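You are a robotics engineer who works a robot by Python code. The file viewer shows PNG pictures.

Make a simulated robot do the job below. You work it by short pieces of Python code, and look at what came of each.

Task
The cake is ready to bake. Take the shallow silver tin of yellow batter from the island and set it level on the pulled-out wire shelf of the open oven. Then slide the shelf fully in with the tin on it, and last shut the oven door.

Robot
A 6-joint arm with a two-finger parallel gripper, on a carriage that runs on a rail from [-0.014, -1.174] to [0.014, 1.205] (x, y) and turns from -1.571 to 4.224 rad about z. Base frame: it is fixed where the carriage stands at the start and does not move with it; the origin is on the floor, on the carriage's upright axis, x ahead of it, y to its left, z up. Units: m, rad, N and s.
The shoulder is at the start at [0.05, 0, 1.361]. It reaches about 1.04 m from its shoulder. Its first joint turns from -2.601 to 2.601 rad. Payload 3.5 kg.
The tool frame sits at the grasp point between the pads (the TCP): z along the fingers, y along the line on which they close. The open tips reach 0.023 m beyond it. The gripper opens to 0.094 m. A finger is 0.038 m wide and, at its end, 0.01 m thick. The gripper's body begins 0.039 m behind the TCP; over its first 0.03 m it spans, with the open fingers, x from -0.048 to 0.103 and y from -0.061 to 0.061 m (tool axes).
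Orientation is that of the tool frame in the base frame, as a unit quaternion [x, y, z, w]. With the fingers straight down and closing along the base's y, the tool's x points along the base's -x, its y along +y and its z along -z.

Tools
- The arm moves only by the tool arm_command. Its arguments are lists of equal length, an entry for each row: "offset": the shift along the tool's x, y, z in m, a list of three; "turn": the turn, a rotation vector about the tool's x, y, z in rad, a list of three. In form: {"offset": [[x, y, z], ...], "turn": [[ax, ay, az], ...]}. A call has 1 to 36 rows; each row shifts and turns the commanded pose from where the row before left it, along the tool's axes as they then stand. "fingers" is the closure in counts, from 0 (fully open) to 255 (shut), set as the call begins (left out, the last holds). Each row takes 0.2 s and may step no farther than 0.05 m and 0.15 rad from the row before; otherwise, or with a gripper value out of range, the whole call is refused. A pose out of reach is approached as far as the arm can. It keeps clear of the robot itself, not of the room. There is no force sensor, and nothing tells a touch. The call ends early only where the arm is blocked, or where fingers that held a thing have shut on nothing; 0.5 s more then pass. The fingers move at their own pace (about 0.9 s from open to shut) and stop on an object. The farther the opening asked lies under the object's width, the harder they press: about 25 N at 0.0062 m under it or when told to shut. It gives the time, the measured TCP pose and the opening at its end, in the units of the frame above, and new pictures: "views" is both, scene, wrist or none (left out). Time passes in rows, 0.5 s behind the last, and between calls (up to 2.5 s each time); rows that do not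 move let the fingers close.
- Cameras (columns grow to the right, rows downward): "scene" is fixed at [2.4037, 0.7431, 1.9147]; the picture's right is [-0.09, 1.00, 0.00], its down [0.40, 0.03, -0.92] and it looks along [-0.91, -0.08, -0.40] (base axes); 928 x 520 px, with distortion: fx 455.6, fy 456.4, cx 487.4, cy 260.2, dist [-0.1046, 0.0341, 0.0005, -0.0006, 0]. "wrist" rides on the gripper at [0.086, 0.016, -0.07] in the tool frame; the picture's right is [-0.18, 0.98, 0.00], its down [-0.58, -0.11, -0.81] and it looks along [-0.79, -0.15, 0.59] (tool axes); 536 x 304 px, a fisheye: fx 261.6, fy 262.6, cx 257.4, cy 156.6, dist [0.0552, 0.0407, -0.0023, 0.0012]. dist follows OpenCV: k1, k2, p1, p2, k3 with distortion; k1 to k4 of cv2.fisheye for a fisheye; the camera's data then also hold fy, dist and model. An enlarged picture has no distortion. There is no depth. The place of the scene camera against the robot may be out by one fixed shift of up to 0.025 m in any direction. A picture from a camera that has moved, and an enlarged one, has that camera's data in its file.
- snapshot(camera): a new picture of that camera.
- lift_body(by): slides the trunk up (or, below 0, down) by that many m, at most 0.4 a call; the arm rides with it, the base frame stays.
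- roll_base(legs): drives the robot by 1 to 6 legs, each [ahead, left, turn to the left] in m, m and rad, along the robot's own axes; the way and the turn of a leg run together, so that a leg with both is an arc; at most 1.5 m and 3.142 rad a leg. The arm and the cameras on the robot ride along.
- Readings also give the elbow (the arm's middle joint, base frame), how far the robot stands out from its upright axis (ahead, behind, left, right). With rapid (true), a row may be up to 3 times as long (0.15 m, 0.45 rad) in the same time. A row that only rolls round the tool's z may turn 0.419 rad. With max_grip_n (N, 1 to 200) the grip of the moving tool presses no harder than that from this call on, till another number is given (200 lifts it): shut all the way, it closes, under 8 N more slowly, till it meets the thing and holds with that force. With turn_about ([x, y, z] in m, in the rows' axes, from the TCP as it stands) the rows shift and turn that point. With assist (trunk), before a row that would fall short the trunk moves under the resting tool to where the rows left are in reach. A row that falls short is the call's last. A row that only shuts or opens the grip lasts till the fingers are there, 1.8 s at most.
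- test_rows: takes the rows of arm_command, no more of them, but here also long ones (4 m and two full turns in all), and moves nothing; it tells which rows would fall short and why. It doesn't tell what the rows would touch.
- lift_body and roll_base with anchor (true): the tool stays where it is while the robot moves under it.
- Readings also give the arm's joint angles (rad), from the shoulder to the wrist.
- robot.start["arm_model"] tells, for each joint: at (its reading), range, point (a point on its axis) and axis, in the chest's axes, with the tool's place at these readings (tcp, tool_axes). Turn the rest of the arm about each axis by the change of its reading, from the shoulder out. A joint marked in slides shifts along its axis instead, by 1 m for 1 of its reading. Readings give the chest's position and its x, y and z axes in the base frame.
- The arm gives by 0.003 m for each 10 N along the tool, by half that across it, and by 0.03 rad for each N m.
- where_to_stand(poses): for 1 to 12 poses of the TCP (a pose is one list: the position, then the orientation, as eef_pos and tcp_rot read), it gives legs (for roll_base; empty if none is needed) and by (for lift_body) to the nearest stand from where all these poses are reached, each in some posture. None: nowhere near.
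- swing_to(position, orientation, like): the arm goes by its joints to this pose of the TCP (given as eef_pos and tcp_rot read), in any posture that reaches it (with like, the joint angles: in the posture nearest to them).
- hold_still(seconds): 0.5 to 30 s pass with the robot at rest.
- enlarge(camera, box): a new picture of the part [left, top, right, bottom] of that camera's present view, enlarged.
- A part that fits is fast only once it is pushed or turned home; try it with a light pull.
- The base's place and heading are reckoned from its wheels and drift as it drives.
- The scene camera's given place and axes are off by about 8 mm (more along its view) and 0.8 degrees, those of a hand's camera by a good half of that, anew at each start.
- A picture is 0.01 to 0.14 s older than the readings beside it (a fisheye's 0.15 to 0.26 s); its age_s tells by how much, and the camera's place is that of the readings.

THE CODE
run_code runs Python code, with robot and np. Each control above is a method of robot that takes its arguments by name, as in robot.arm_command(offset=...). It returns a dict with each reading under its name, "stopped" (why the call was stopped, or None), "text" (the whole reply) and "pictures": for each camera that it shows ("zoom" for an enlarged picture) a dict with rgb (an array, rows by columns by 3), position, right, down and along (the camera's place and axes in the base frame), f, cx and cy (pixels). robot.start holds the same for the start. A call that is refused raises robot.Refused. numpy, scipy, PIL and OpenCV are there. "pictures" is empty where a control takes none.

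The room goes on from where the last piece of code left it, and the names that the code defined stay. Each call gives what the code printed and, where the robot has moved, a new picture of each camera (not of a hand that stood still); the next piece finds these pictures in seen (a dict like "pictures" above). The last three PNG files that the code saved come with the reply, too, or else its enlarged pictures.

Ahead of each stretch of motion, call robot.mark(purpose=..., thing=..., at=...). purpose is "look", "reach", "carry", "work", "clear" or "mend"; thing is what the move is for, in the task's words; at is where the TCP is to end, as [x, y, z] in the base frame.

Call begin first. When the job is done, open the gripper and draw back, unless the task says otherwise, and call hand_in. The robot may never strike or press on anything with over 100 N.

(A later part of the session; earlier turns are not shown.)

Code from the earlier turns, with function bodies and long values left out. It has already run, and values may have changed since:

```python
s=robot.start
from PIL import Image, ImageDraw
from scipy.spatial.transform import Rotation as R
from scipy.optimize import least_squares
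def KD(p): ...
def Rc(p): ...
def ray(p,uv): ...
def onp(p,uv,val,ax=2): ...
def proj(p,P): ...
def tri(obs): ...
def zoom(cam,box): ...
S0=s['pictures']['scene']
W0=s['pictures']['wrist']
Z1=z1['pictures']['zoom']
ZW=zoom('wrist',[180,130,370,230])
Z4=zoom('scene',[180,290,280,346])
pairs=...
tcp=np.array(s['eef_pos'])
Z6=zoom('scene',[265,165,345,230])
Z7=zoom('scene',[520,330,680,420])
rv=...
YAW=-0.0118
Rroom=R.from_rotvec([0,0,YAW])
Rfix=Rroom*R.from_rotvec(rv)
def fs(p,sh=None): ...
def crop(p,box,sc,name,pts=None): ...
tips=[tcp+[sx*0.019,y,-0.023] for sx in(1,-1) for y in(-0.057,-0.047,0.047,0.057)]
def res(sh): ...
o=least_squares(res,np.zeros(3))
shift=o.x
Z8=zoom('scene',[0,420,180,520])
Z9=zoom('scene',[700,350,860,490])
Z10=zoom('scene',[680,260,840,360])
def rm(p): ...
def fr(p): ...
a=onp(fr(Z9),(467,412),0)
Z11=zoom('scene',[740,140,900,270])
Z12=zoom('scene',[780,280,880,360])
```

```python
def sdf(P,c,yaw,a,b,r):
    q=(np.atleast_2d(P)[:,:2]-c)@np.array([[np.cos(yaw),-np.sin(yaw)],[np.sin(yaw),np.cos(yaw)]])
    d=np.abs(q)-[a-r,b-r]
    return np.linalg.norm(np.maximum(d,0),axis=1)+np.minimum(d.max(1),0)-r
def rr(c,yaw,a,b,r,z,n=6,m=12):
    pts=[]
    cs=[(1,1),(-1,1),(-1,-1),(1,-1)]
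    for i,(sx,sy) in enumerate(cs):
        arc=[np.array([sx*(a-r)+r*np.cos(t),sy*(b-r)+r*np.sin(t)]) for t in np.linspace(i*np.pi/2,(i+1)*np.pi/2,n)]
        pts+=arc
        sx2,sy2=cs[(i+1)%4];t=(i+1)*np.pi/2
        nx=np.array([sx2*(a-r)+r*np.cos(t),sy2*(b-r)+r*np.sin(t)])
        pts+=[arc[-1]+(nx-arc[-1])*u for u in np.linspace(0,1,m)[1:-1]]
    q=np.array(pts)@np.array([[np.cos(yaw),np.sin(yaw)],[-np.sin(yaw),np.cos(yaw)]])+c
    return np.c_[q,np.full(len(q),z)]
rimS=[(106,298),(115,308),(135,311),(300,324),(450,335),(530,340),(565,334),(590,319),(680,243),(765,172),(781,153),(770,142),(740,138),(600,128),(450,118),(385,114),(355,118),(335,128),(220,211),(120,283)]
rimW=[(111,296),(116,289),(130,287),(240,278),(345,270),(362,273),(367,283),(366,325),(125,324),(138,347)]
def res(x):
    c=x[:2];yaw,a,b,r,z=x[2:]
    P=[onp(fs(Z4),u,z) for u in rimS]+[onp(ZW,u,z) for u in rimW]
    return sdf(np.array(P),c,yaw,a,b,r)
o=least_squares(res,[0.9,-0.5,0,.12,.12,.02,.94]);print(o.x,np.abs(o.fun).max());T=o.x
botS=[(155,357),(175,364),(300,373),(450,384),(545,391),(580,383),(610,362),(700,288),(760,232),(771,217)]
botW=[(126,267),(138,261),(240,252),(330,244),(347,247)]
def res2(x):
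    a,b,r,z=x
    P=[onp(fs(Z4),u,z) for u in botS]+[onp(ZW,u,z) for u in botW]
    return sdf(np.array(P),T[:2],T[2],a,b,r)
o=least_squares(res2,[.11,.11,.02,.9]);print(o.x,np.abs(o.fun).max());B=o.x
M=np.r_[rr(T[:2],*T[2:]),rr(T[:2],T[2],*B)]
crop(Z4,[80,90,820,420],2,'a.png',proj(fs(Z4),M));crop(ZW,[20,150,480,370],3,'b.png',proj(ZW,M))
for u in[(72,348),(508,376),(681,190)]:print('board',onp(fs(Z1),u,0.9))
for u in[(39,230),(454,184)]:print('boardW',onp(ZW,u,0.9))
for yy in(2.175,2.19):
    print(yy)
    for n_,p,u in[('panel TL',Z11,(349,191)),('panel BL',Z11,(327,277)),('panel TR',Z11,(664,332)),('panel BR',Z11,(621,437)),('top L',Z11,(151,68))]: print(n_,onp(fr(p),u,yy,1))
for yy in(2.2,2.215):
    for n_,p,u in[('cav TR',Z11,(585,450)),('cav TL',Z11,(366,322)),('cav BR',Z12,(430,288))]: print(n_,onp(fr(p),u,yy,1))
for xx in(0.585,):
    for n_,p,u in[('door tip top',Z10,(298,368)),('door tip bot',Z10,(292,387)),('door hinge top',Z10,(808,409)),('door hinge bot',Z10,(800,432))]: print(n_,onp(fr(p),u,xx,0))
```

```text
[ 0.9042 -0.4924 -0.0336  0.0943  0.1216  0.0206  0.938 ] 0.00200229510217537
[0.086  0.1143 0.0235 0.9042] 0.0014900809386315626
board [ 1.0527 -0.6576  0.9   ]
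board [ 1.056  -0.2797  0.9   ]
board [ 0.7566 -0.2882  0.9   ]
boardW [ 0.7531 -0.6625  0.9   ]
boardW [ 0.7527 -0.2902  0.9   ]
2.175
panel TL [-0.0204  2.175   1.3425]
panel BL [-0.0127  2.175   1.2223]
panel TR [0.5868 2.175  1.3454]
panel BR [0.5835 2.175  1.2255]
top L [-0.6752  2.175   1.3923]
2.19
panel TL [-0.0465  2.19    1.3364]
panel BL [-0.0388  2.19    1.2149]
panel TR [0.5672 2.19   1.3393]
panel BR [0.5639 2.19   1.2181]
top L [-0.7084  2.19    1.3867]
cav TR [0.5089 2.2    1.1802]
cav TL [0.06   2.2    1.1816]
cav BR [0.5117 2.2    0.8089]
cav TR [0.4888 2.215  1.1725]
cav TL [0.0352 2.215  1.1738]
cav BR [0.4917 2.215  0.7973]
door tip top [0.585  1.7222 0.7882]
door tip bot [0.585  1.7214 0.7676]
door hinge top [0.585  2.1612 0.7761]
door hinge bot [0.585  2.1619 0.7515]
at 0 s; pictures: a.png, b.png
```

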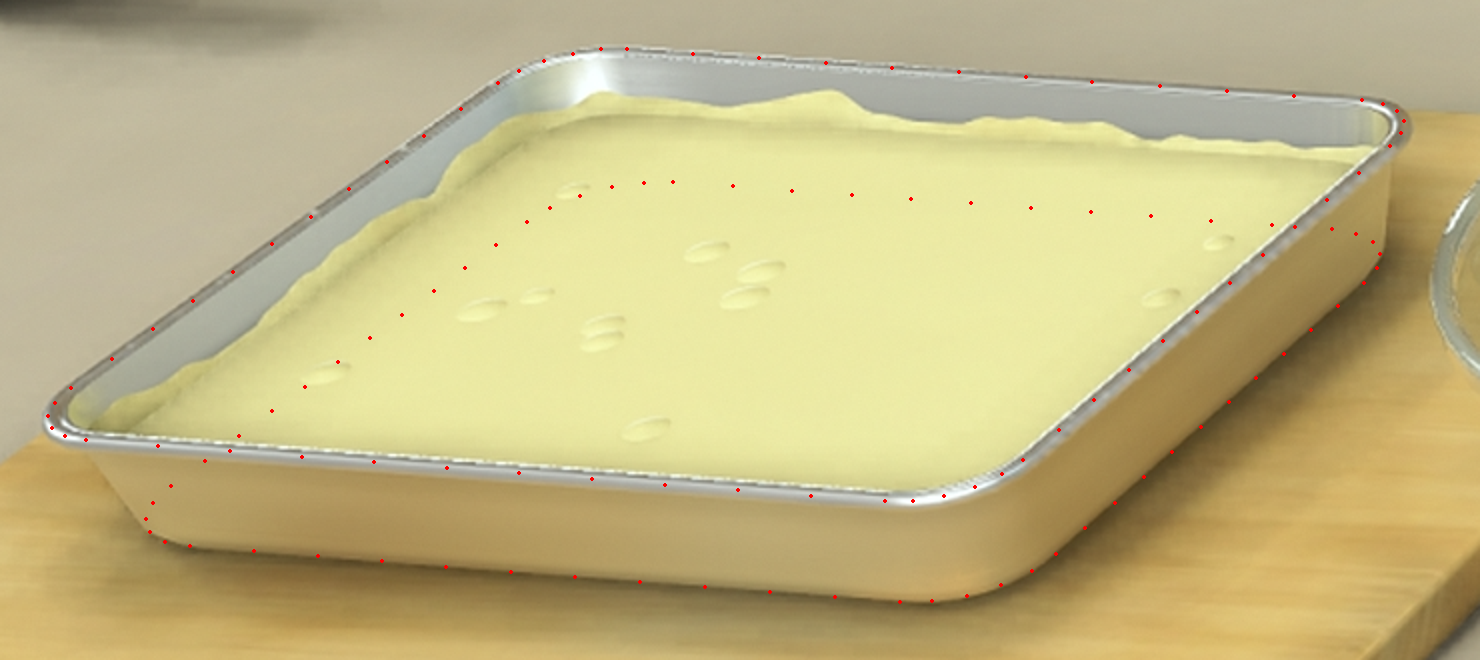

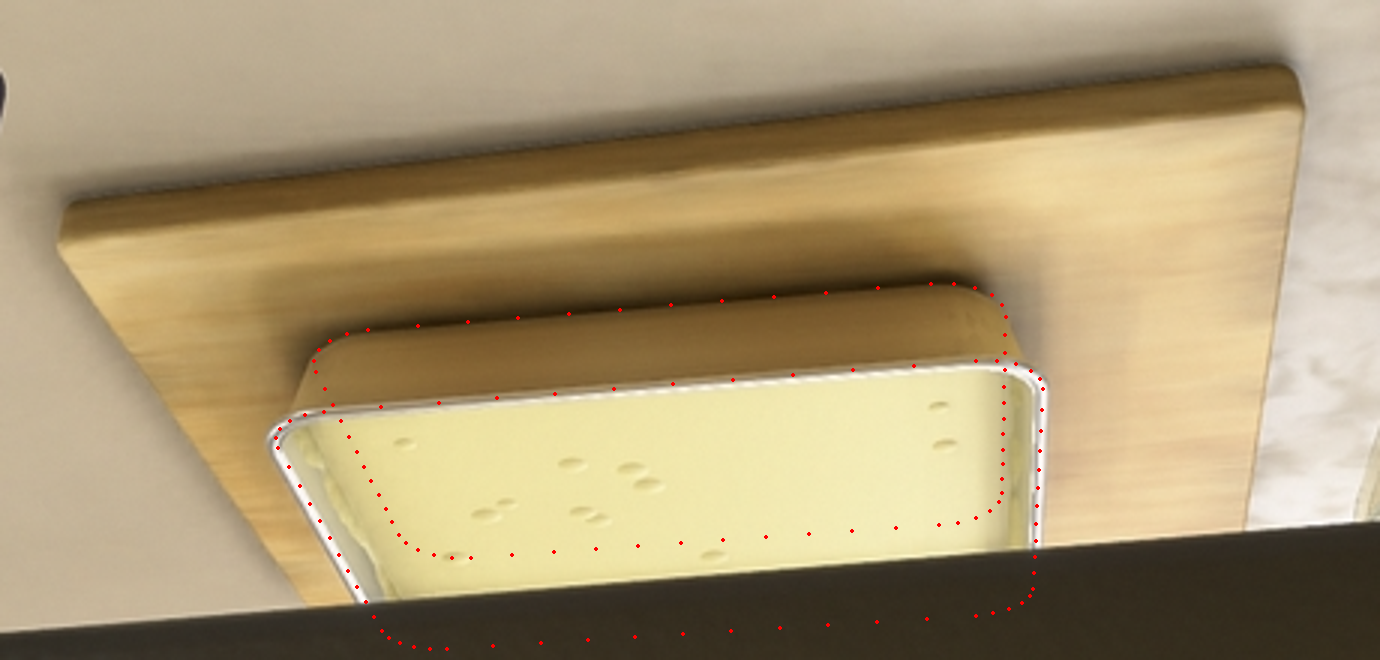

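```python
from scipy.spatial.transform import Slerp
def ori(yaw,phi):
    z=np.array([np.sin(phi),0,-np.cos(phi)]);y=np.array([np.cos(phi),0,np.sin(phi)]);x=np.cross(y,z)
    return R.from_rotvec([0,0,yaw])*R.from_matrix(np.stack([x,y,z],1))
def rows_from(p0,r0,poses):
    off=[];tr=[];p,r=np.array(p0),r0
    for P,Q in poses:
        off.append(r.inv().apply(np.array(P)-p).tolist());tr.append((r.inv()*Q).as_rotvec().tolist());p,r=np.array(P),Q
    return off,tr
def ease(n,a=0.25):
    t=(np.arange(n)+.5)/n;v=np.minimum(1,np.minimum(t,1-t)/a) if a>0 else np.ones(n);u=np.cumsum(v);return u/u[-1]
def line(p0,r0,p1,r1,step=0.04,ang=0.12,a=0.25,n=None):
    p0=np.array(p0);p1=np.array(p1)
    if n is None: n=int(np.ceil(max(np.linalg.norm(p1-p0)/step,(r0.inv()*r1).magnitude()/ang,0.5)/(1-a)))
    sl=Slerp([0,1],R.concatenate([r0,r1]))
    return [(p0+(p1-p0)*u,sl(min(u,1))) for u in ease(n,a)]
cp=np.array(s['eef_pos']);cr=R.from_quat(s['tcp_rot'])
phi=np.radians(45);Rg=ori(T[2],phi)
ex=np.array([np.cos(T[2]),np.sin(T[2]),0])
rim=np.r_[T[:2],0.939]-ex*T[3]
fdir=Rg.apply([0,0,1]);ydir=Rg.apply([0,1,0])
G=rim-ydir*0.008
pre=G-fdir*0.075+[0,0,0.005]
print(rim,G,pre)
off,tr=rows_from(cp,cr,line(cp,cr,pre,Rg)+[(G,Rg)])
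print(len(off));print(robot.test_rows(offset=off,turn=tr)['text'])
print(robot.where_to_stand(poses=[list(G)+list(Rg.as_quat()),list(pre)+list(Rg.as_quat())])['text'])
wr=G-fdir*0.172;print(wr,np.hypot(wr[0]-.05,wr[1]))
print(robot.test_rows(offset=[[0,0,0.2]],turn=[[0,0,0]])['text'])
```

```text
[ 0.81   -0.4893  0.939 ] [ 0.8043 -0.4891  0.9333] [ 0.7513 -0.4873  0.9914]
21
would fall short: row 2, 3, 4, 5, 6, 7, 8, 9, 10, 11, 12, 13, 14, 15, 16, 17, 18, 19, 20, 21 (row 2: the arm can't take that pose from this posture; short by 0.01 m and 0.035 rad; no clear posture reaches the last pose from here; with assist the robot looks for a place from which the rows are in reach)
legs: None
by: None
[ 0.6828 -0.485   1.055 ] 0.7972524580149968
would fall short: row 1 (row 1: the arm can't take that pose from this posture; short by 0.199 m and 0.0 rad; the last pose is in reach with the trunk moved by -0.2 m; with assist the robot looks for a place from which the rows are in reach)
at 0 s; pictures: scene, wrist
```

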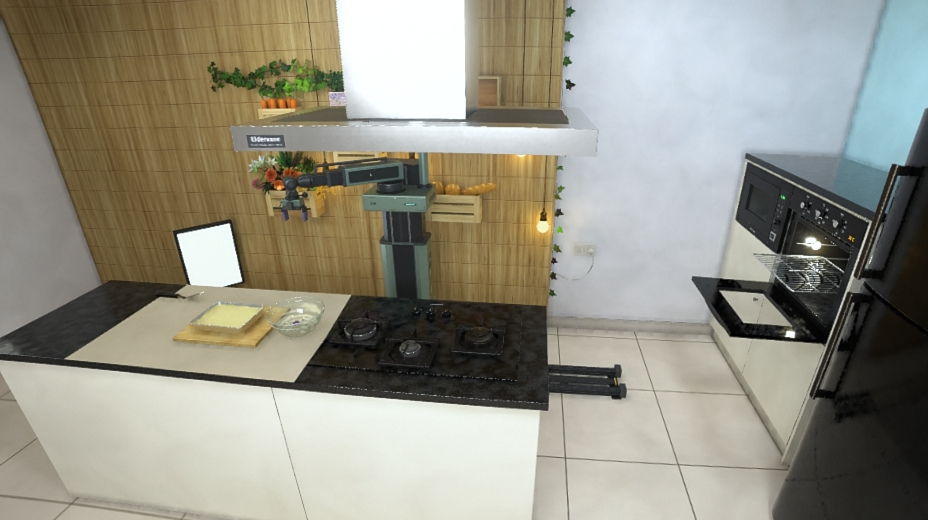

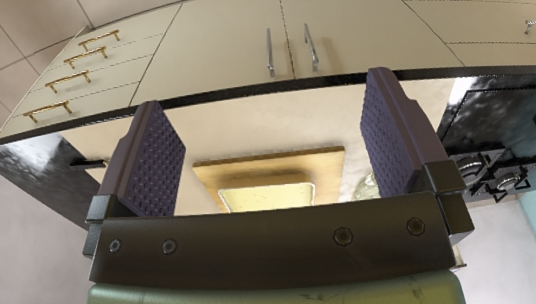

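```python
for dz in(0.002,0.004,0.008,0.015,0.03,0.05,-0.01,-0.03):
    print(dz,robot.test_rows(offset=[[0,0,dz]],turn=[[0,0,0]])['text'])
print(robot.where_to_stand(poses=[list(G)+list(Rg.as_quat())])['text'])
print(robot.where_to_stand(poses=[list(G)+list(Rg.as_quat()),list(G+[0,0,.01])+list(Rg.as_quat())])['text'])
try: print(robot.test_rows(offset=[[0,0,.04]]*3,turn=[[0,0,0]]*3,assist='trunk')['text'])
except Exception as e: print('ERR',e)
print([a for a in dir(robot) if not a.startswith('_')])
```

```text
0.002 every row is in reach
0.004 would fall short: row 1 (row 1: the arm can't take that pose from this posture; short by 0.004 m and 0.0 rad; no clear posture reaches the last pose from here; with assist the robot looks for a place from which the rows are in reach)
0.008 would fall short: row 1 (row 1: the arm can't take that pose from this posture; short by 0.008 m and 0.0 rad; no clear posture reaches the last pose from here; with assist the robot looks for a place from which the rows are in reach)
0.015 would fall short: row 1 (row 1: the arm can't take that pose from this posture; short by 0.015 m and 0.0 rad; no clear posture reaches the last pose from here; with assist the robot looks for a place from which the rows are in reach)
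0.03 would fall short: row 1 (row 1: the arm can't take that pose from this posture; short by 0.029 m and 0.0 rad; no clear posture reaches the last pose from here; with assist the robot looks for a place from which the rows are in reach)
0.05 would fall short: row 1 (row 1: the arm can't take that pose from this posture; short by 0.049 m and 0.0 rad; the last pose is in reach with the trunk moved by -0.05 m; with assist the robot looks for a place from which the rows are in reach)
-0.01 would fall short: row 1 (row 1: the arm can't take that pose from this posture; short by 0.01 m and 0.0 rad; no clear posture reaches the last pose from here; with assist the robot looks for a place from which the rows are in reach)
-0.03 would fall short: row 1 (row 1: the arm can't take that pose from this posture; short by 0.031 m and 0.0 rad; no clear posture reaches the last pose from here; with assist the robot looks for a place from which the rows are in reach)
legs: None
by: None
legs: None
by: None
would fall short: row 1, 2, 3 (row 1: the arm can't take that pose from this posture; short by 0.039 m and 0.0 rad; no clear posture reaches the last pose from here; with assist the robot looks for a place from which the rows are in reach)
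['Refused', 'start']
at 0 s; pictures: scene, wrist
```

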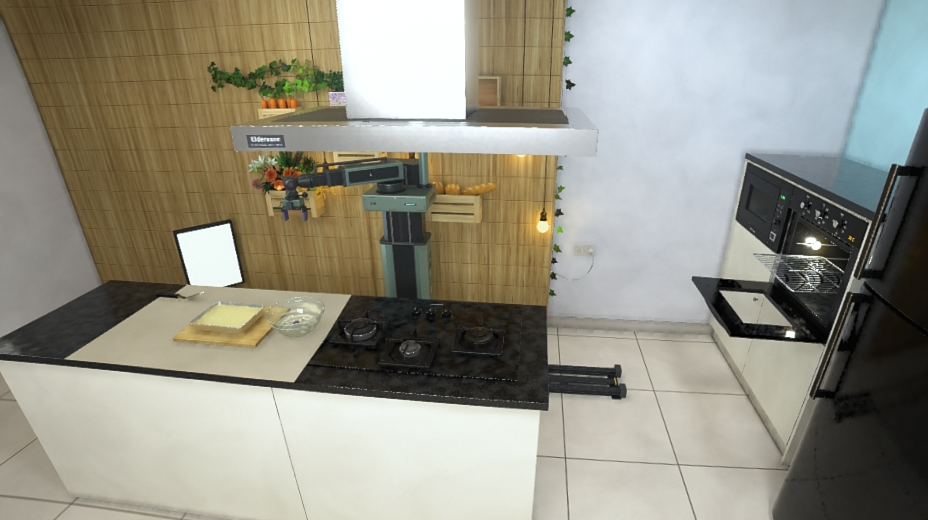

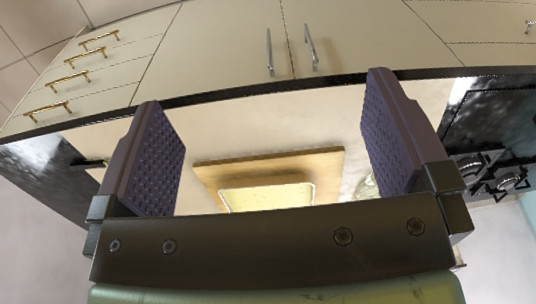

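```python
print('hood',onp(fr(S0),(235,150),1.2,0),onp(fr(S0),(597,156),1.2,0))
LT=0.1707
def wrist_of(p,r): return np.array(p)-r.apply([0,0,LT])
def wline(p0,r0,xy,r1,dz=0,**kw):
    w0=wrist_of(p0,r0);w1=np.r_[np.array(xy)-r1.apply([0,0,LT])[:2],w0[2]+dz]
    return [(w+r.apply([0,0,LT]),r) for w,r in line(w0,r0,w1,r1,**kw)]
log=[]
def show(o):
    global last
    last=o;log.append(o)
    e=(R.from_quat(o['tcp_rot'])*cr.inv()).as_rotvec()
    print('t',o['time_s'],'pos',o['eef_pos'],'err',np.array(o['eef_pos'])-cp,'rot err',e,'gap',o['finger_gap'],'chest',o['chest position'],'q',o['joint angles'],'stopped',o['stopped'])
def go(poses,test=True,**kw):
    global cp,cr
    off,tr=rows_from(cp,cr,poses)
    if test:
        t=robot.test_rows(offset=off,turn=tr)['text']
        if 'every row' not in t: print('NOT RUN',t);return None
    o=robot.arm_command(offset=off,turn=tr,**kw)
    cp,cr=np.array(poses[-1][0]),poses[-1][1];show(o);return o
def lift(by,**kw):
    global cp
    o=robot.lift_body(by=float(by),**kw);cp=cp+[0,0,by];show(o);return o
tgt=G-ex*0.014
P=wline(cp,cr,tgt[:2],Rg,step=0.035,ang=0.135)
off,tr=rows_from(cp,cr,P);t=robot.test_rows(offset=off,turn=tr)['text'];print(len(P),t,P[-1][0])
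if 'every row' in t:
    robot.mark(purpose='reach',thing='silver tin of batter',at=G.tolist())
    o=go(P,fingers=175);print(o['text'])
```

```text
hood [ 1.2    -0.0793  1.6847] [1.2    0.9445 1.6841]
18 every row is in reach [ 0.7903 -0.4886  1.2403]
t 3.9 pos [0.7912, -0.4892, 1.2405] err [ 0.0009 -0.0006  0.0002] rot err [ 0.003  -0.0019 -0.0034] gap 0.0299 chest [-0.0, 0.0005, 1.3609] q [0.665, 0.0, 0.194, 0.194, 0.536, -0.963, 0.77] stopped None
time_s: 3.9
eef_pos: [0.7912, -0.4892, 1.2405]
tcp_rot: [0.665, 0.64, 0.267, 0.275]
finger_gap: 0.0299
joint angles: [0.665, 0.0, 0.194, 0.194, 0.536, -0.963, 0.77]
elbow: [0.5916, -0.4249, 1.3616]
joints allow a turn about the tool's z of: [2.094, -3.665]
trunk travel left (down, up): [-0.886, 0.084]
robot x, y, heading: [0.0008, 0.0007, 0.008]
stands out: [0.826, 0.287, 1.417, 1.386]
chest position: [-0.0, 0.0005, 1.3609]
chest axes: [[1.0, 0.0, 0.0], [0.0, 1.0, 0.0001], [0.0, -0.0001, 1.0]]
at 4 s; pictures: scene, wrist
```

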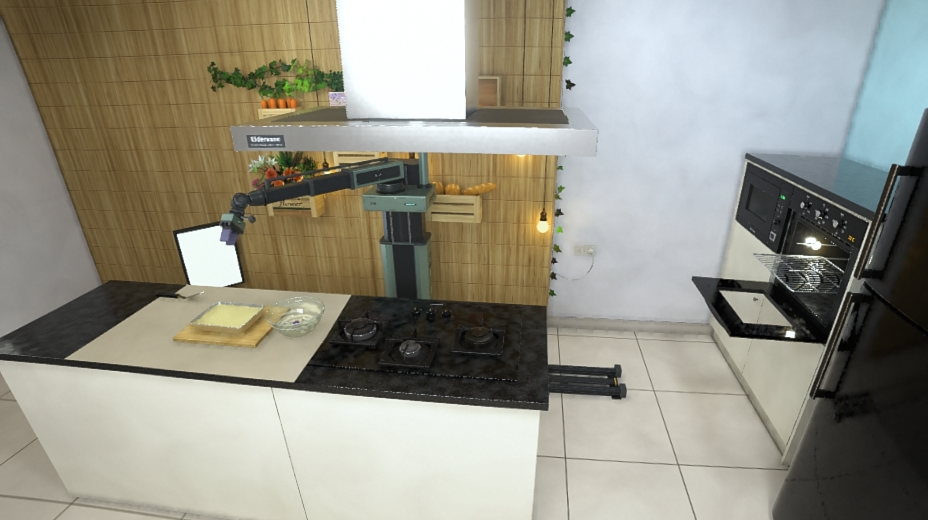

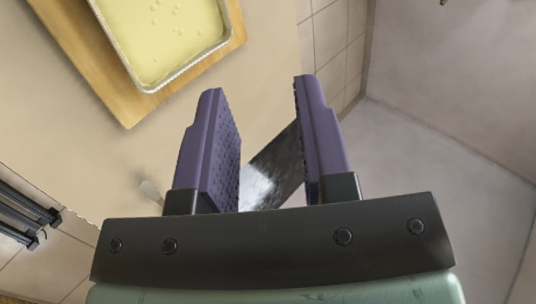

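```python
W1=seen['wrist'];o1=last
ZW1=zoom('wrist',[60,0,260,140]);ZW1f=zoom('wrist',[160,50,380,220])
ZS1=zoom('scene',[200,200,280,250])
o=lift(-0.255)
W2=robot.snapshot(camera='wrist')['pictures']['wrist'];o2=last
ZW2=zoom('wrist',[100,0,380,220]);ZS2=zoom('scene',[185,270,295,335])
crop(ZW1,[0,0,536,536],2,'a.png',proj(ZW1,M));crop(W2,[0,0,536,304],3,'b.png',proj(W2,M))
def tipsof(o):
    r=R.from_quat(o['tcp_rot']);g=o['finger_gap']/2
    return np.array(o['eef_pos'])+r.apply([[sx*.019,y,.023] for sx in(1,-1) for y in(-g-.01,-g,g,g+.01)])
crop(ZS2,[0,0,928,520],2,'c.png',proj(fs(ZS2),np.r_[M,tipsof(o2)]))
```

```text
t 7.3 pos [0.7912, -0.4883, 0.9848] err [ 0.0009  0.0003 -0.0005] rot err [-0.0004 -0.0032  0.0013] gap 0.0299 chest [-0.0006, -0.0002, 1.1058] q [0.665, 0.0, 0.194, 0.194, 0.538, -0.962, 0.768] stopped None
at 7 s; pictures: scene, wrist, a.png, b.png, c.png
```

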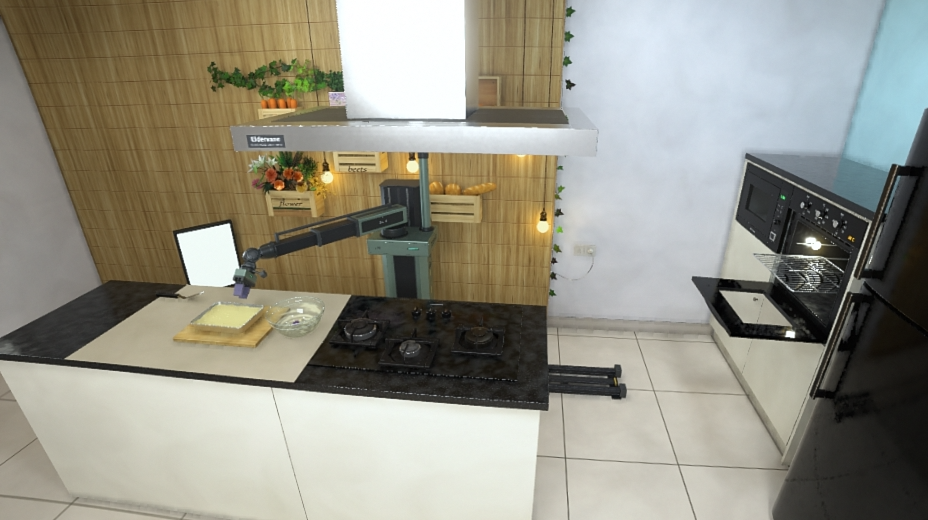

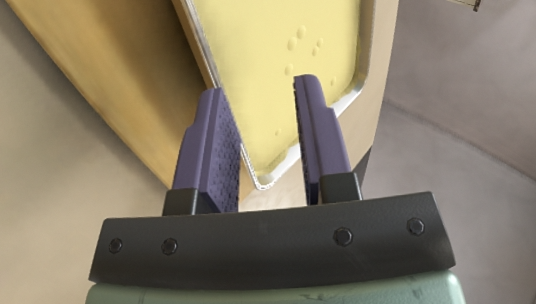

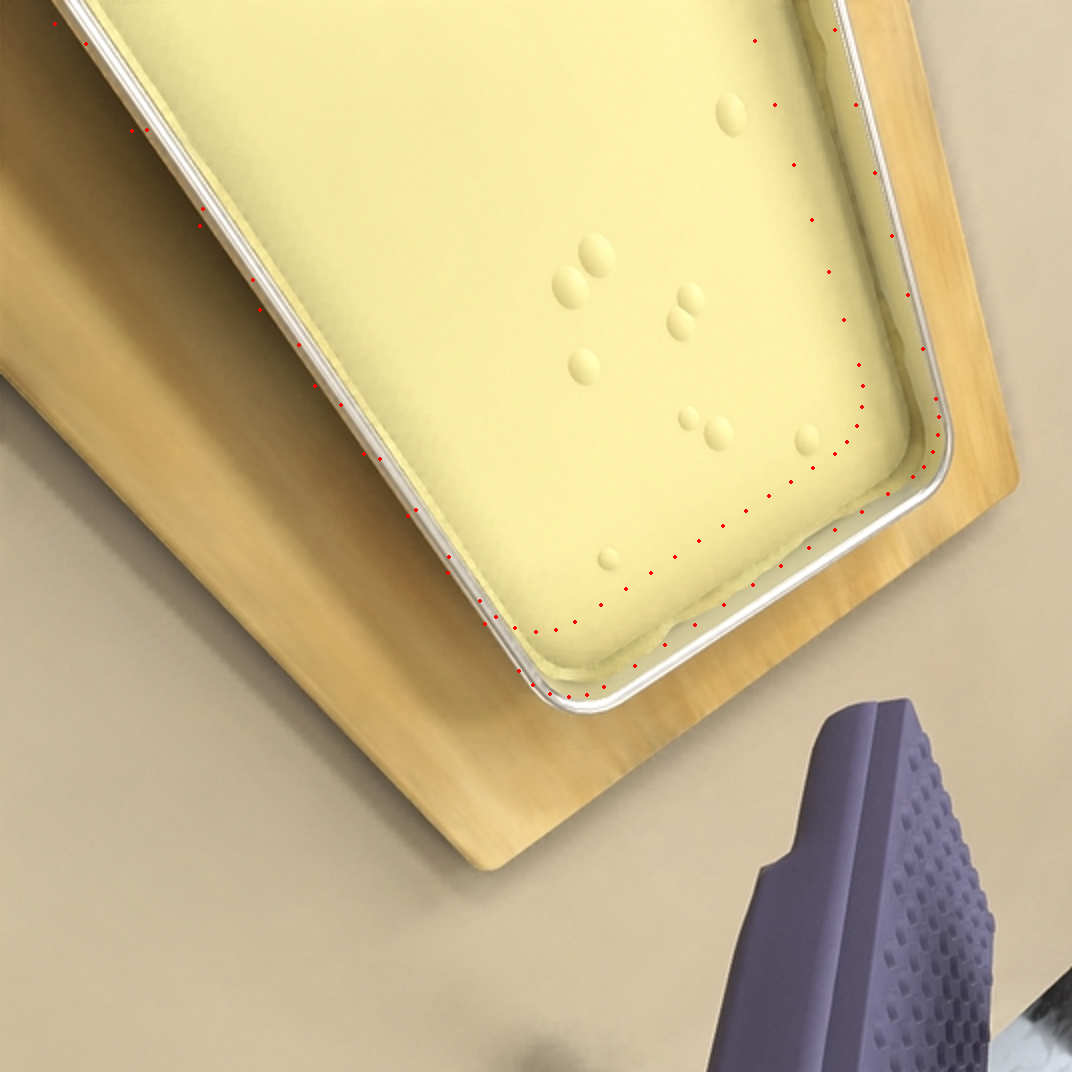

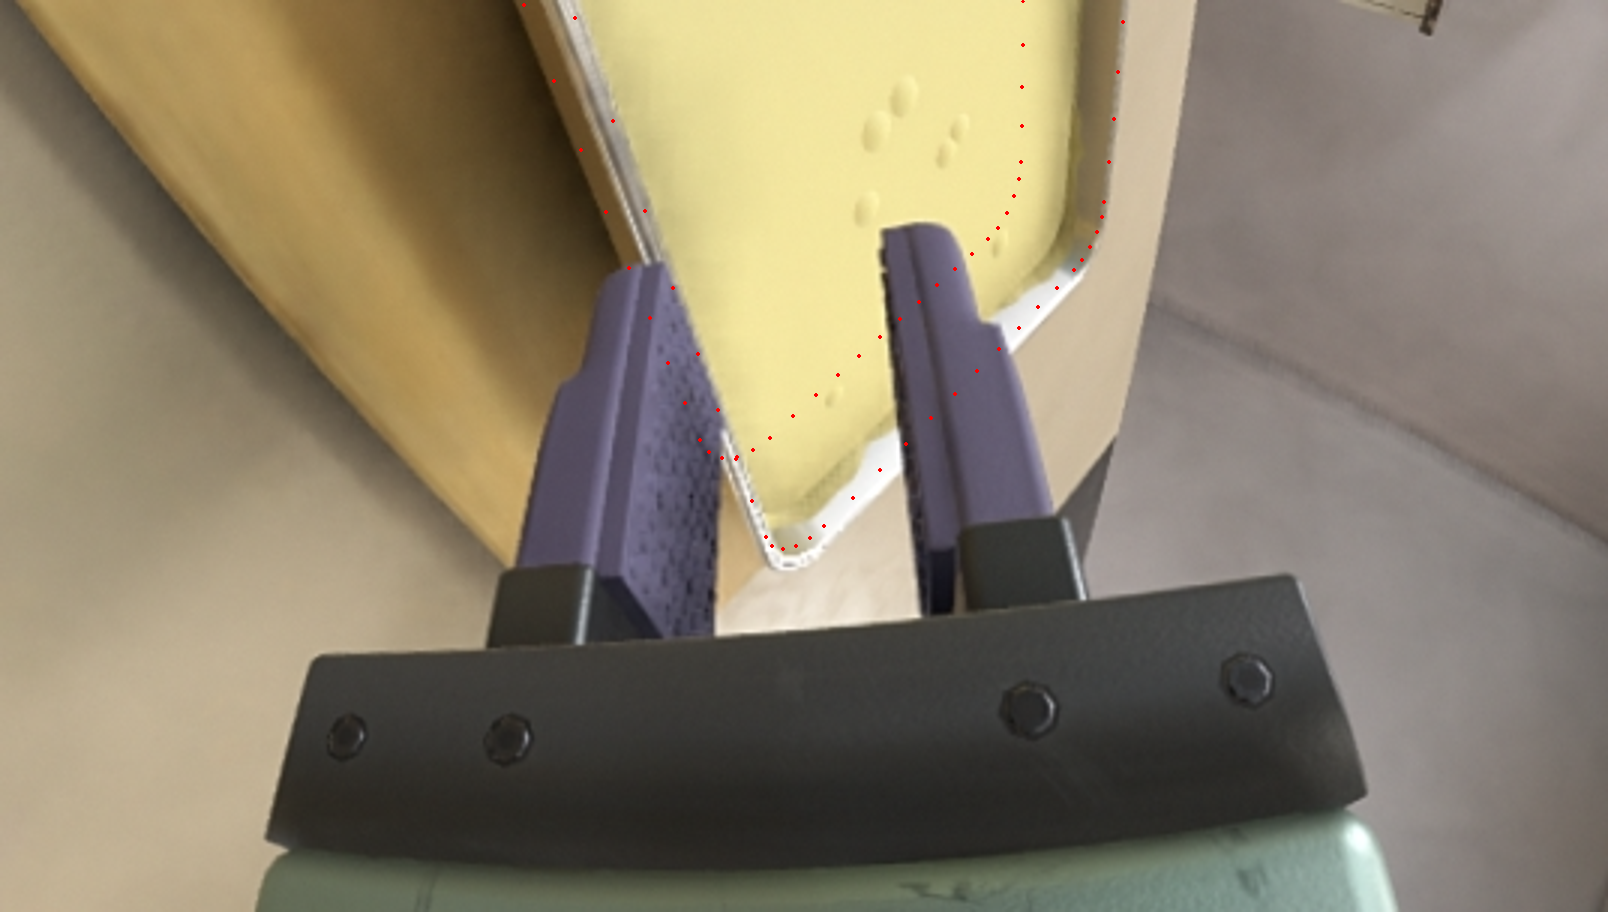

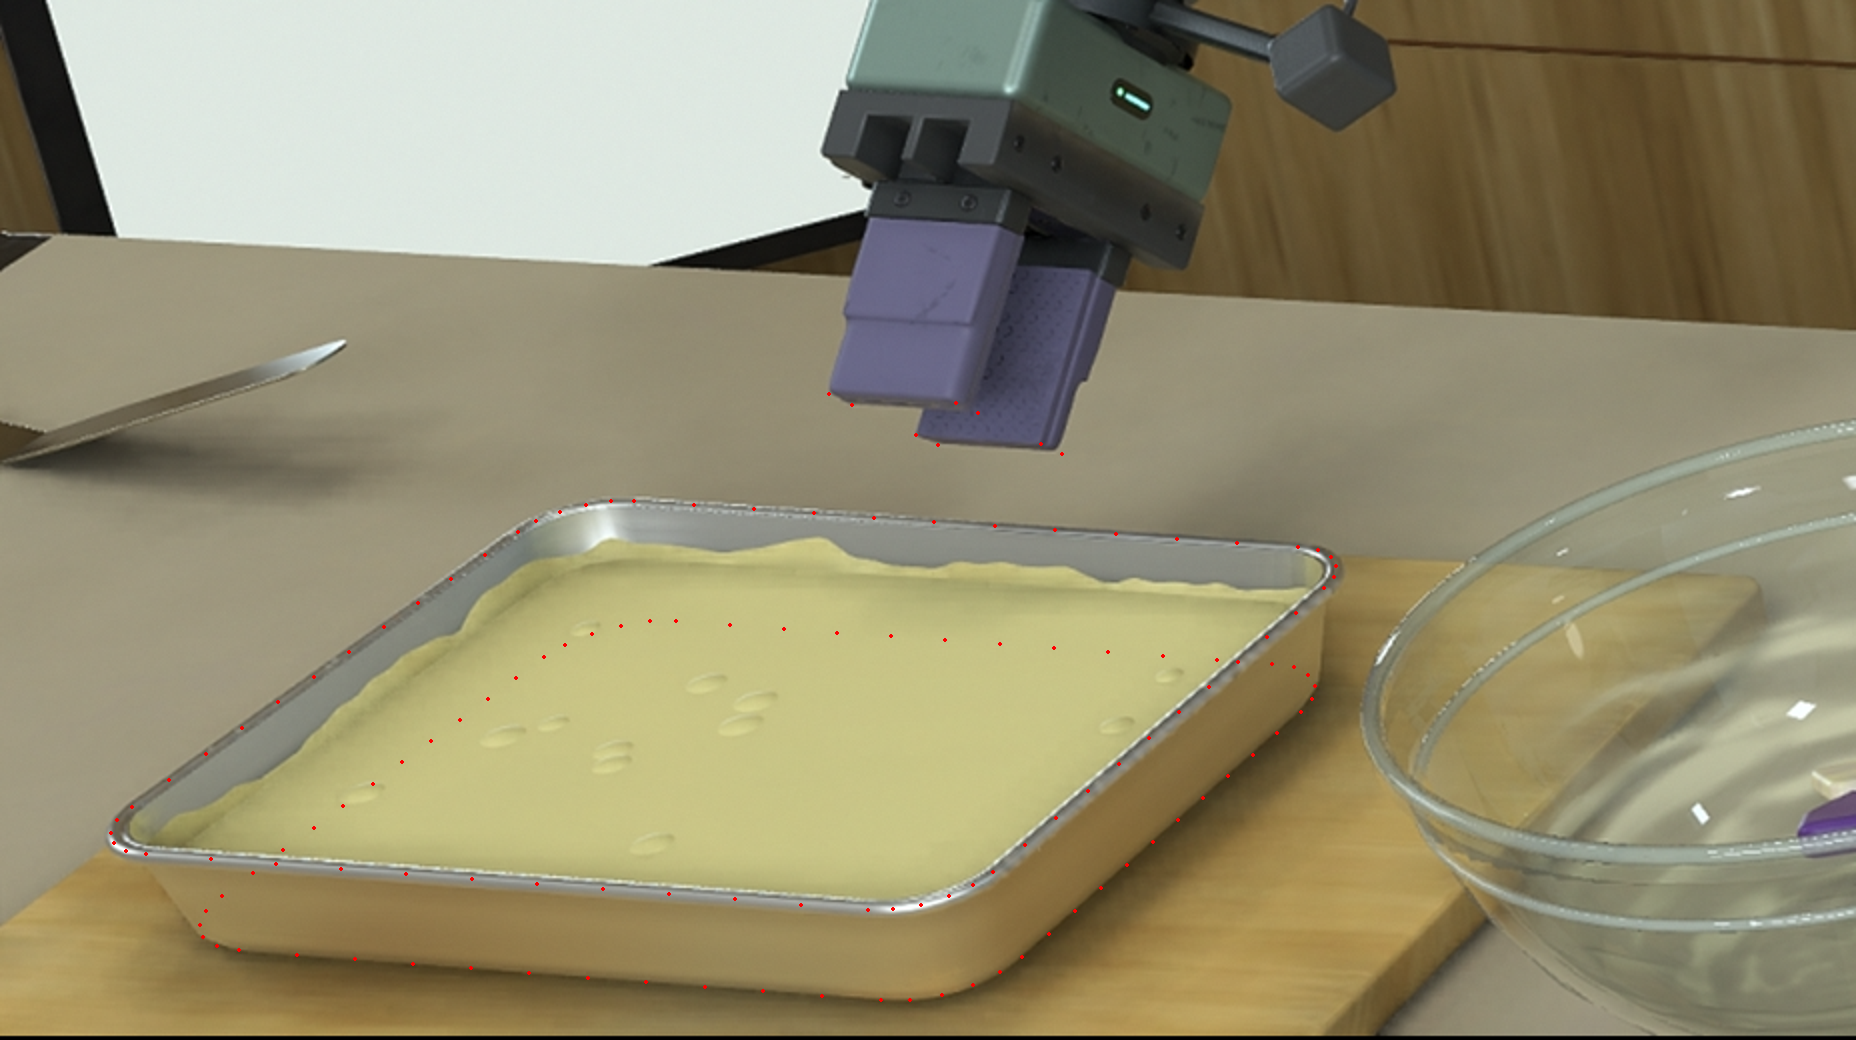

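```python
print(ZW2['rgb'].shape,ZW1f['rgb'].shape)
ZW2b=zoom('wrist',[160,0,260,100])
crop(ZW2,[0,0,536,536],2,'a.png');crop(ZW1f,[0,0,536,536],2,'b.png',proj(ZW1f,tipsof(o1)));crop(ZW2b,[0,0,536,536],2,'c.png')
```

```text
(536, 536, 3) (536, 536, 3)
at 7 s; pictures: a.png, b.png, c.png
```

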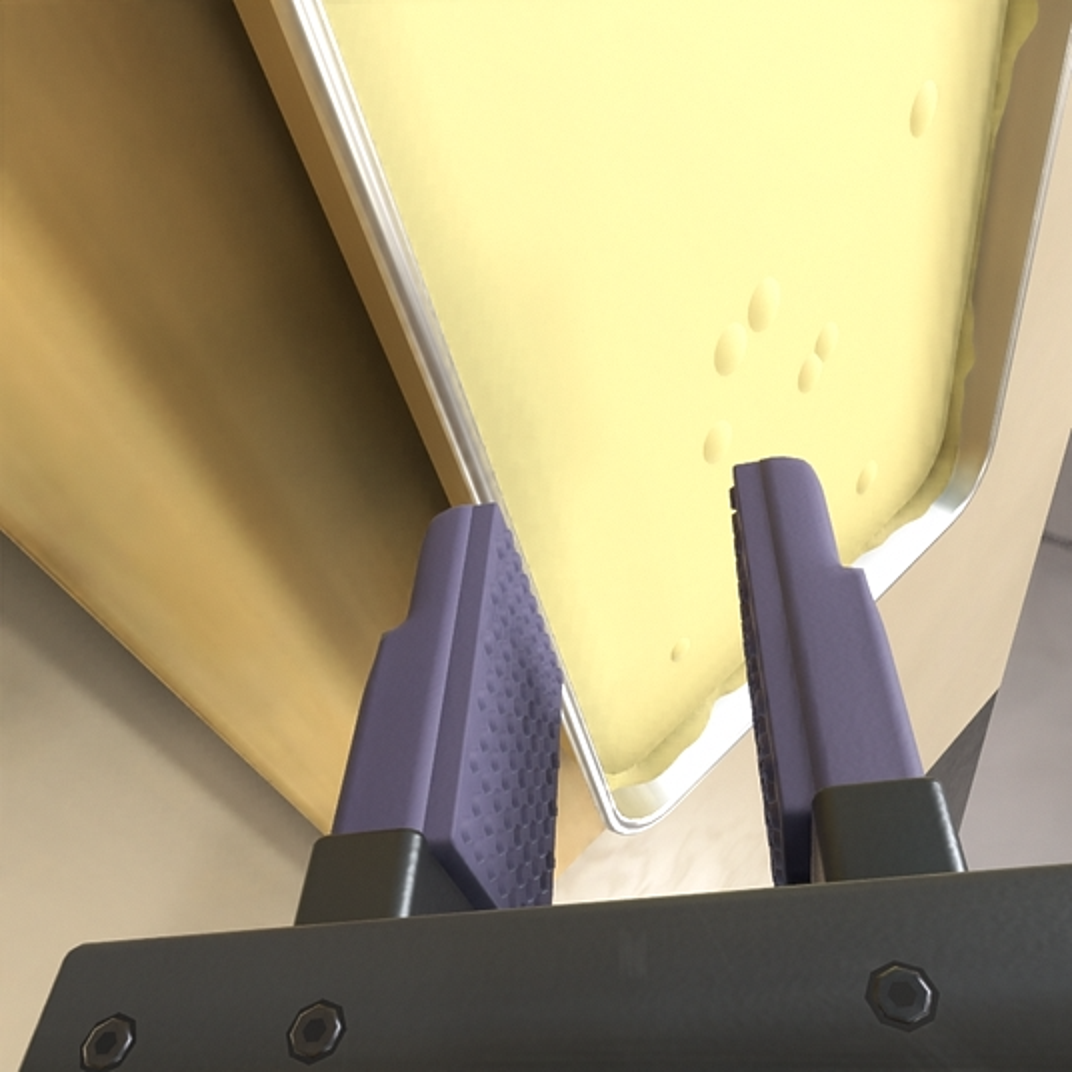

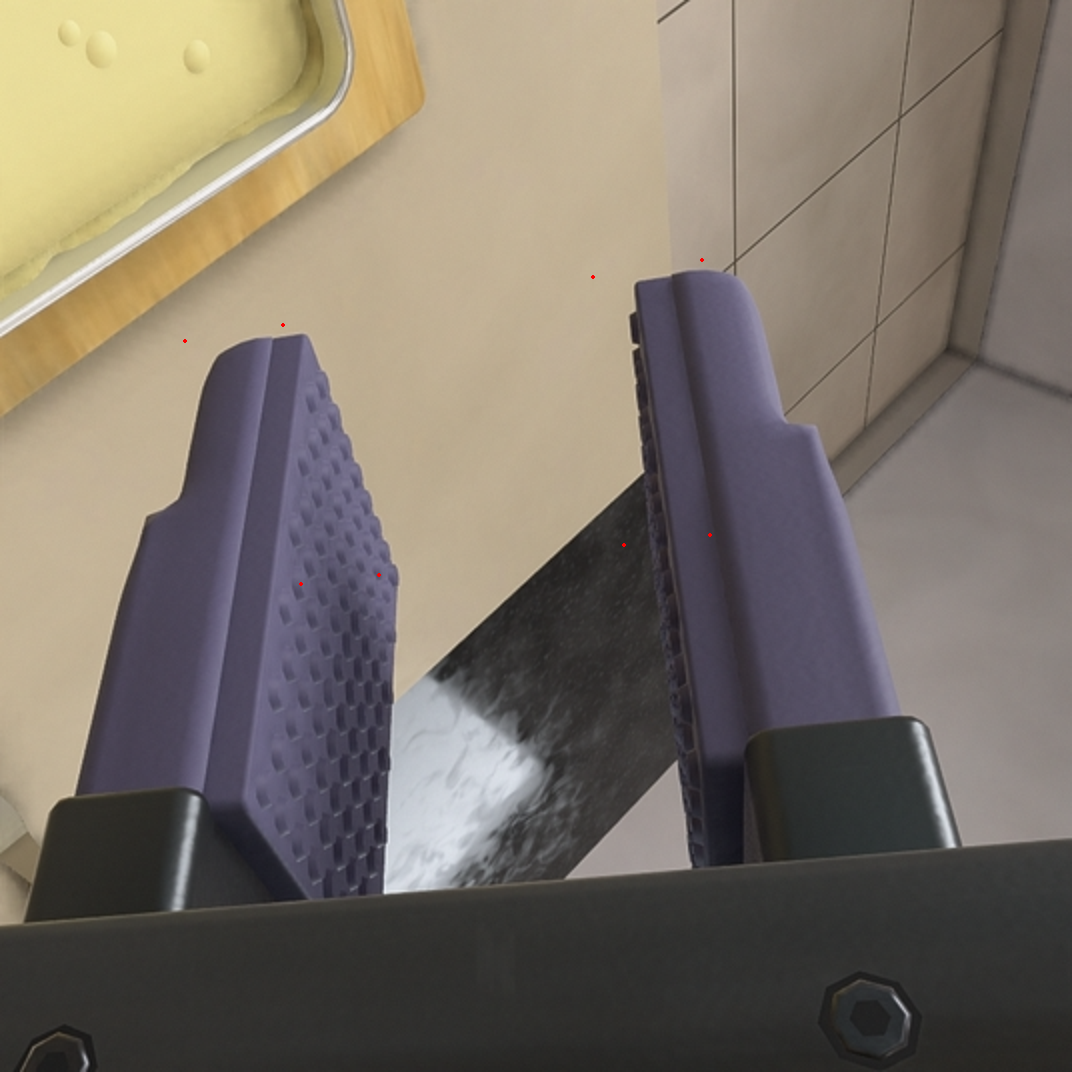

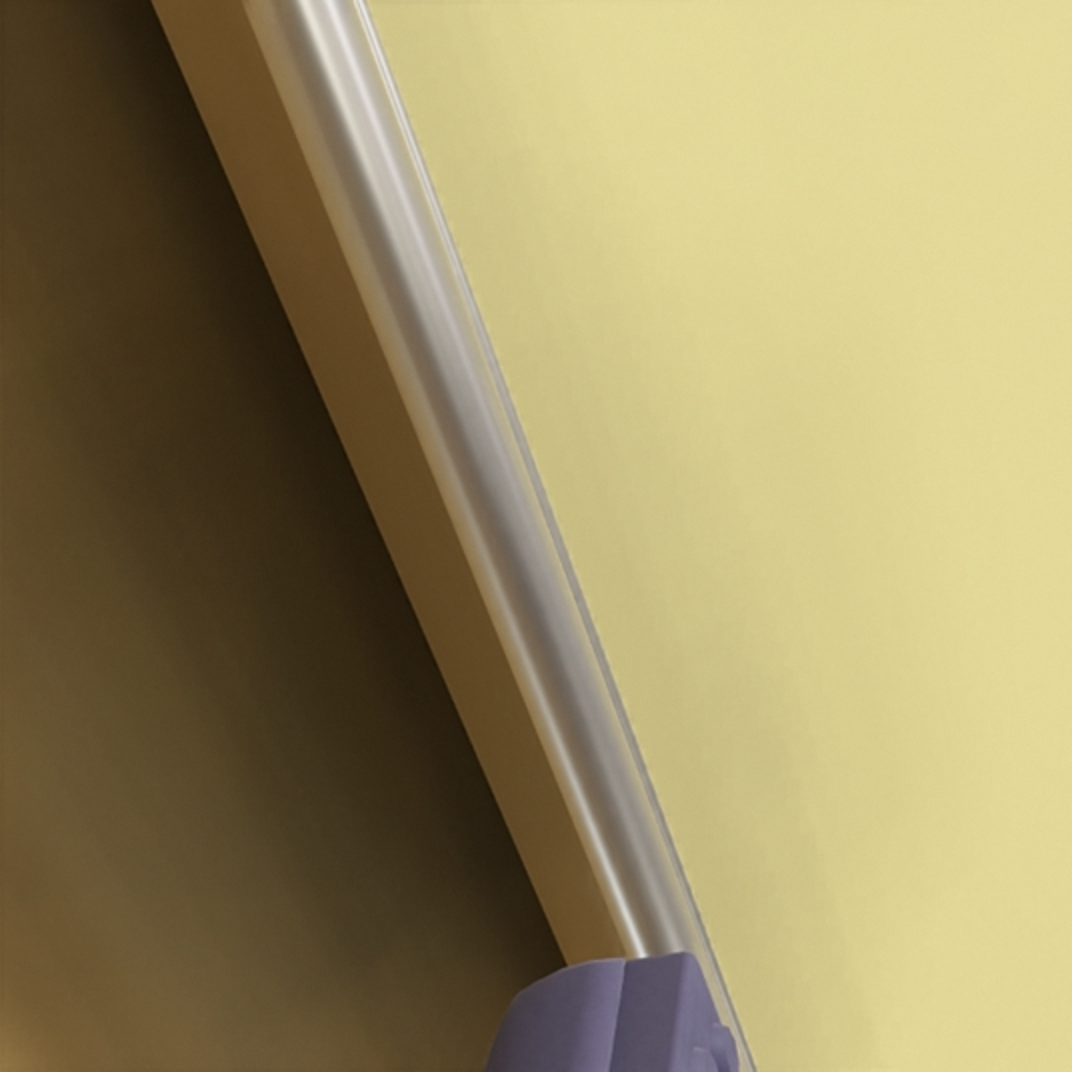

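```python
wm=np.zeros(6)
def fw(p,m=None,n=None):
    m=wm if m is None else m
    q=dict(p);C=Rc(p);C2=C@R.from_rotvec(m[3:]).as_matrix();pos=np.array(p['position'])+C@m[:3]
    if n is not None: C2=R.from_rotvec(n[3:]).as_matrix()@C2;pos=pos+n[:3]
    q['right'],q['down'],q['along']=C2.T;q['position']=pos;return q
h=lambda L:(np.array(L,float))/2-.5
# bubbles: Z4, ZW, ZW1(2x), ZW2(2x)
bub=[((366,186),(154.5,297.3),(609,559),(681,650)),((689,211),(333,285),None,None),((661,238),(335,298),None,None),((403,304),(257.5,335),(731,115),(923,108)),
((243,277),(171.5,335),(807,440),(867,477)),((433,216),(210.5,304.5),(584,367),(717,442)),((461,226),(230.5,306),(570,288),(730,349)),((453,239),(236,311.5),(596,256),(764,305)),
((321,245),(182,321.5),(718,433),None),((382,253),(219,323),(691,299),(827,341)),((382,261),(215,321),(681,324),(810,373))]
bub[-2]=((381,261),)+bub[-2][1:];bub[-1]=((383,252),)+bub[-1][1:]
rimW1=h([(67,0),(210,209),(345,405),(484,601),(540,688),(583,708),(620,698),(770,598),(920,497),(945,462),(948,425),(897,236),(843,10)])
rimW2=h([(308,0),(395,245),(482,490),(570,710),(610,818),(628,829),(660,817),(745,725),(900,577),(965,505),(986,455),(1030,230),(1068,50)])
botW2=h([(232,0),(340,252),(448,503)])
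ft1=h([(305,334),(636,281),(398,578)]);ft0=np.array([(470,301),(1104,206),(557,443),(1081,380)])/3-.5
def tool(o,L): return np.array(o['eef_pos'])+R.from_quat(o['tcp_rot']).apply(L)
def res(x):
    m=x[:6];sh=x[6:9];n=x[9:27].reshape(3,6);t=x[27:34];b=x[34:38];zb=x[38];pb=np.c_[x[39:].reshape(-1,2),np.full(len(bub),zb)]
    cams=[fs(Z4,sh),fw(ZW,m,n[0]),fw(ZW1,m,n[1]),fw(ZW2,m,n[2])];r=[]
    for P,ob in zip(pb,bub):
        for i,(c,u) in enumerate(zip(cams,ob)):
            if u is not None: r+=list((proj(c,P)[0]-(h(u) if i>1 else np.array(u)))/(1.5 if i==0 else .8))
    for c,L in zip(cams,[rimS,rimW,rimW1,rimW2]): r+=list(sdf(np.array([onp(c,u,t[6]) for u in L]),t[:2],*t[2:6])/0.0009)
    for c,L in zip([cams[0],cams[1],cams[3]],[botS,botW,botW2]): r+=list(sdf(np.array([onp(c,u,b[3]) for u in L]),t[:2],t[2],*b[:3])/0.001)
    g=0.0299/2+.0004;r+=list((proj(fw(ZW1f,m),tool(o1,[[.0187,-g,.0227],[.0187,g,.0227],[-.0187,-g,.0227]]))-ft1).ravel()/2.5)
    g=.047+.0004;r+=list((proj(fw(W0,m),tool(s,[[.0187,-g,.0227],[.0187,g,.0227],[-.0187,-g,.0227],[-.0187,g,.0227]]))-ft0).ravel()/1.2)
    ob=[(260+208/4,300+589/4),(260+778/4,300+609/4),(260+321/4,300+515/4)]
    r+=list(((proj(fs(Z6,sh),[tcp+[.019,-.047,-.023],tcp+[.019,.047,-.023],tcp+[-.019,-.047,-.023]])-np.array(ob)+.5)/2).ravel())
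    r+=list((proj(fs(ZS2,sh),tool(o2,[[-.0187,-.0153,.0227],[.0187,-.0153,.0227]]))-h([(917,434),(1043,442)])).ravel()/2)
    r+=list((sh-shift)/0.008)+list(m[:3]/0.004)+list(m[3:]/0.008)+list((n[:,:3]/0.0005).ravel())+list((n[:,3:]/0.002).ravel())
    return np.array(r)
x0=np.r_[np.zeros(6),shift,np.zeros(18),T,B,0.924,np.array([onp(fs(Z4),b[0],0.924)[:2] for b in bub]).ravel()]
o=least_squares(res,x0,x_scale=0.001,loss='soft_l1');x=o.x
print('rms',o.fun.std(),'mount',x[:6],'shift',x[6:9]);print(x[9:27].reshape(3,6));print('T',x[27:34],'B',x[34:38],'batter',x[38])
sd=np.sqrt(np.diag(np.linalg.inv(o.jac.T@o.jac)));print('sd',sd[:9],sd[27:39])
wm=x[:6].copy();shift=x[6:9].copy();T=x[27:34].copy();B=x[34:38].copy();nn=x[9:27].reshape(3,6);BUB=np.c_[x[39:].reshape(-1,2),np.full(len(bub),x[38])]
c=fw(ZW2b,n=nn[2])
for u in[(243,0),(367,0)]:print('bead edges',onp(c,h(u),T[6]),ray(c,h(u)))
print('board corner',tri([(fw(ZW1,n=nn[1]),h((488,872))),(fw(ZW,n=nn[0]),(39,232))]),tri([(fw(ZW1,n=nn[1]),h((1019,485))),(fs(Z1),(72,348))]))
```

```text
rms 0.8431194753885128 mount [-0.0029  0.0008  0.0003  0.0109 -0.0001 -0.0022] shift [ 0.017   0.0083 -0.0029]
[[ 0.0002 -0.0001  0.0002  0.0003 -0.0038 -0.0008]
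 [-0.0022  0.0003  0.0003 -0.0001  0.0062  0.0026]
 [ 0.0001  0.0003 -0.0007  0.0034 -0.0009  0.0001]]
T [ 0.9011 -0.4954 -0.0344  0.094   0.1215  0.0198  0.9356] B [0.0864 0.1138 0.0226 0.9018] batter 0.9222761186621551
sd [0.0005 0.0005 0.0008 0.0037 0.0023 0.0025 0.0035 0.0024 0.0017] [0.0008 0.0008 0.003  0.0004 0.0004 0.0012 0.0007 0.0008 0.0011 0.0024
 0.0009 0.0008]
bead edges [ 0.8057 -0.436   0.9356] [ 0.4141 -0.2623 -0.8716]
bead edges [ 0.8113 -0.4383  0.9356] [ 0.4483 -0.2742 -0.8508]
board corner (array([ 0.7508, -0.6638,  0.8988]), [0.001, 0.001]) (array([ 1.046 , -0.6662,  0.8951]), [0.0008, 0.0008])
at 7 s; pictures: none, as the robot has not moved
```

```python
M=np.r_[rr(T[:2],*T[2:]),rr(T[:2],T[2],*B)]
robot.mark(purpose='reach',thing='silver tin of batter',at=[0.802,-0.492,0.936])
go(wline(cp,cr,cp[:2]+[0.004,-0.003],Rg,n=1,a=0),views='none')
o3=lift(-0.048)
ZW3=zoom('wrist',[140,30,380,220]);ZS3=zoom('scene',[205,280,285,330])
crop(ZW3,[0,0,536,536],2,'a.png',proj(fw(ZW3),np.r_[M,BUB,tipsof(o3)]))
crop(ZS3,[0,0,928,520],1.5,'c.png',proj(fs(ZS3),np.r_[M,tipsof(o3)]))
print(tipsof(o3))
```

```text
t 7.9 pos [0.7947, -0.4906, 0.9857] err [0.0004 0.001  0.0004] rot err [-0.0004 -0.0032  0.0013] gap 0.0299 chest [-0.0007, -0.0002, 1.1058] q [0.665, 0.0, 0.197, 0.197, 0.538, -0.962, 0.768] stopped None
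t 8.9 pos [0.7965, -0.4933, 0.9358] err [ 0.0022 -0.0017 -0.0015] rot err [-0.0004 -0.0032  0.0013] gap 0.0299 chest [-0.0003, -0.0, 1.0563] q [0.665, 0.0, 0.197, 0.197, 0.538, -0.962, 0.768] stopped None
[[ 0.7958 -0.4743  0.9019]
 [ 0.8029 -0.4745  0.909 ]
 [ 0.824  -0.4752  0.9302]
 [ 0.831  -0.4754  0.9373]
 [ 0.7946 -0.5123  0.9019]
 [ 0.8017 -0.5125  0.909 ]
 [ 0.8227 -0.5132  0.9302]
 [ 0.8298 -0.5134  0.9373]]
at 9 s; pictures: scene, wrist, a.png, c.png
```

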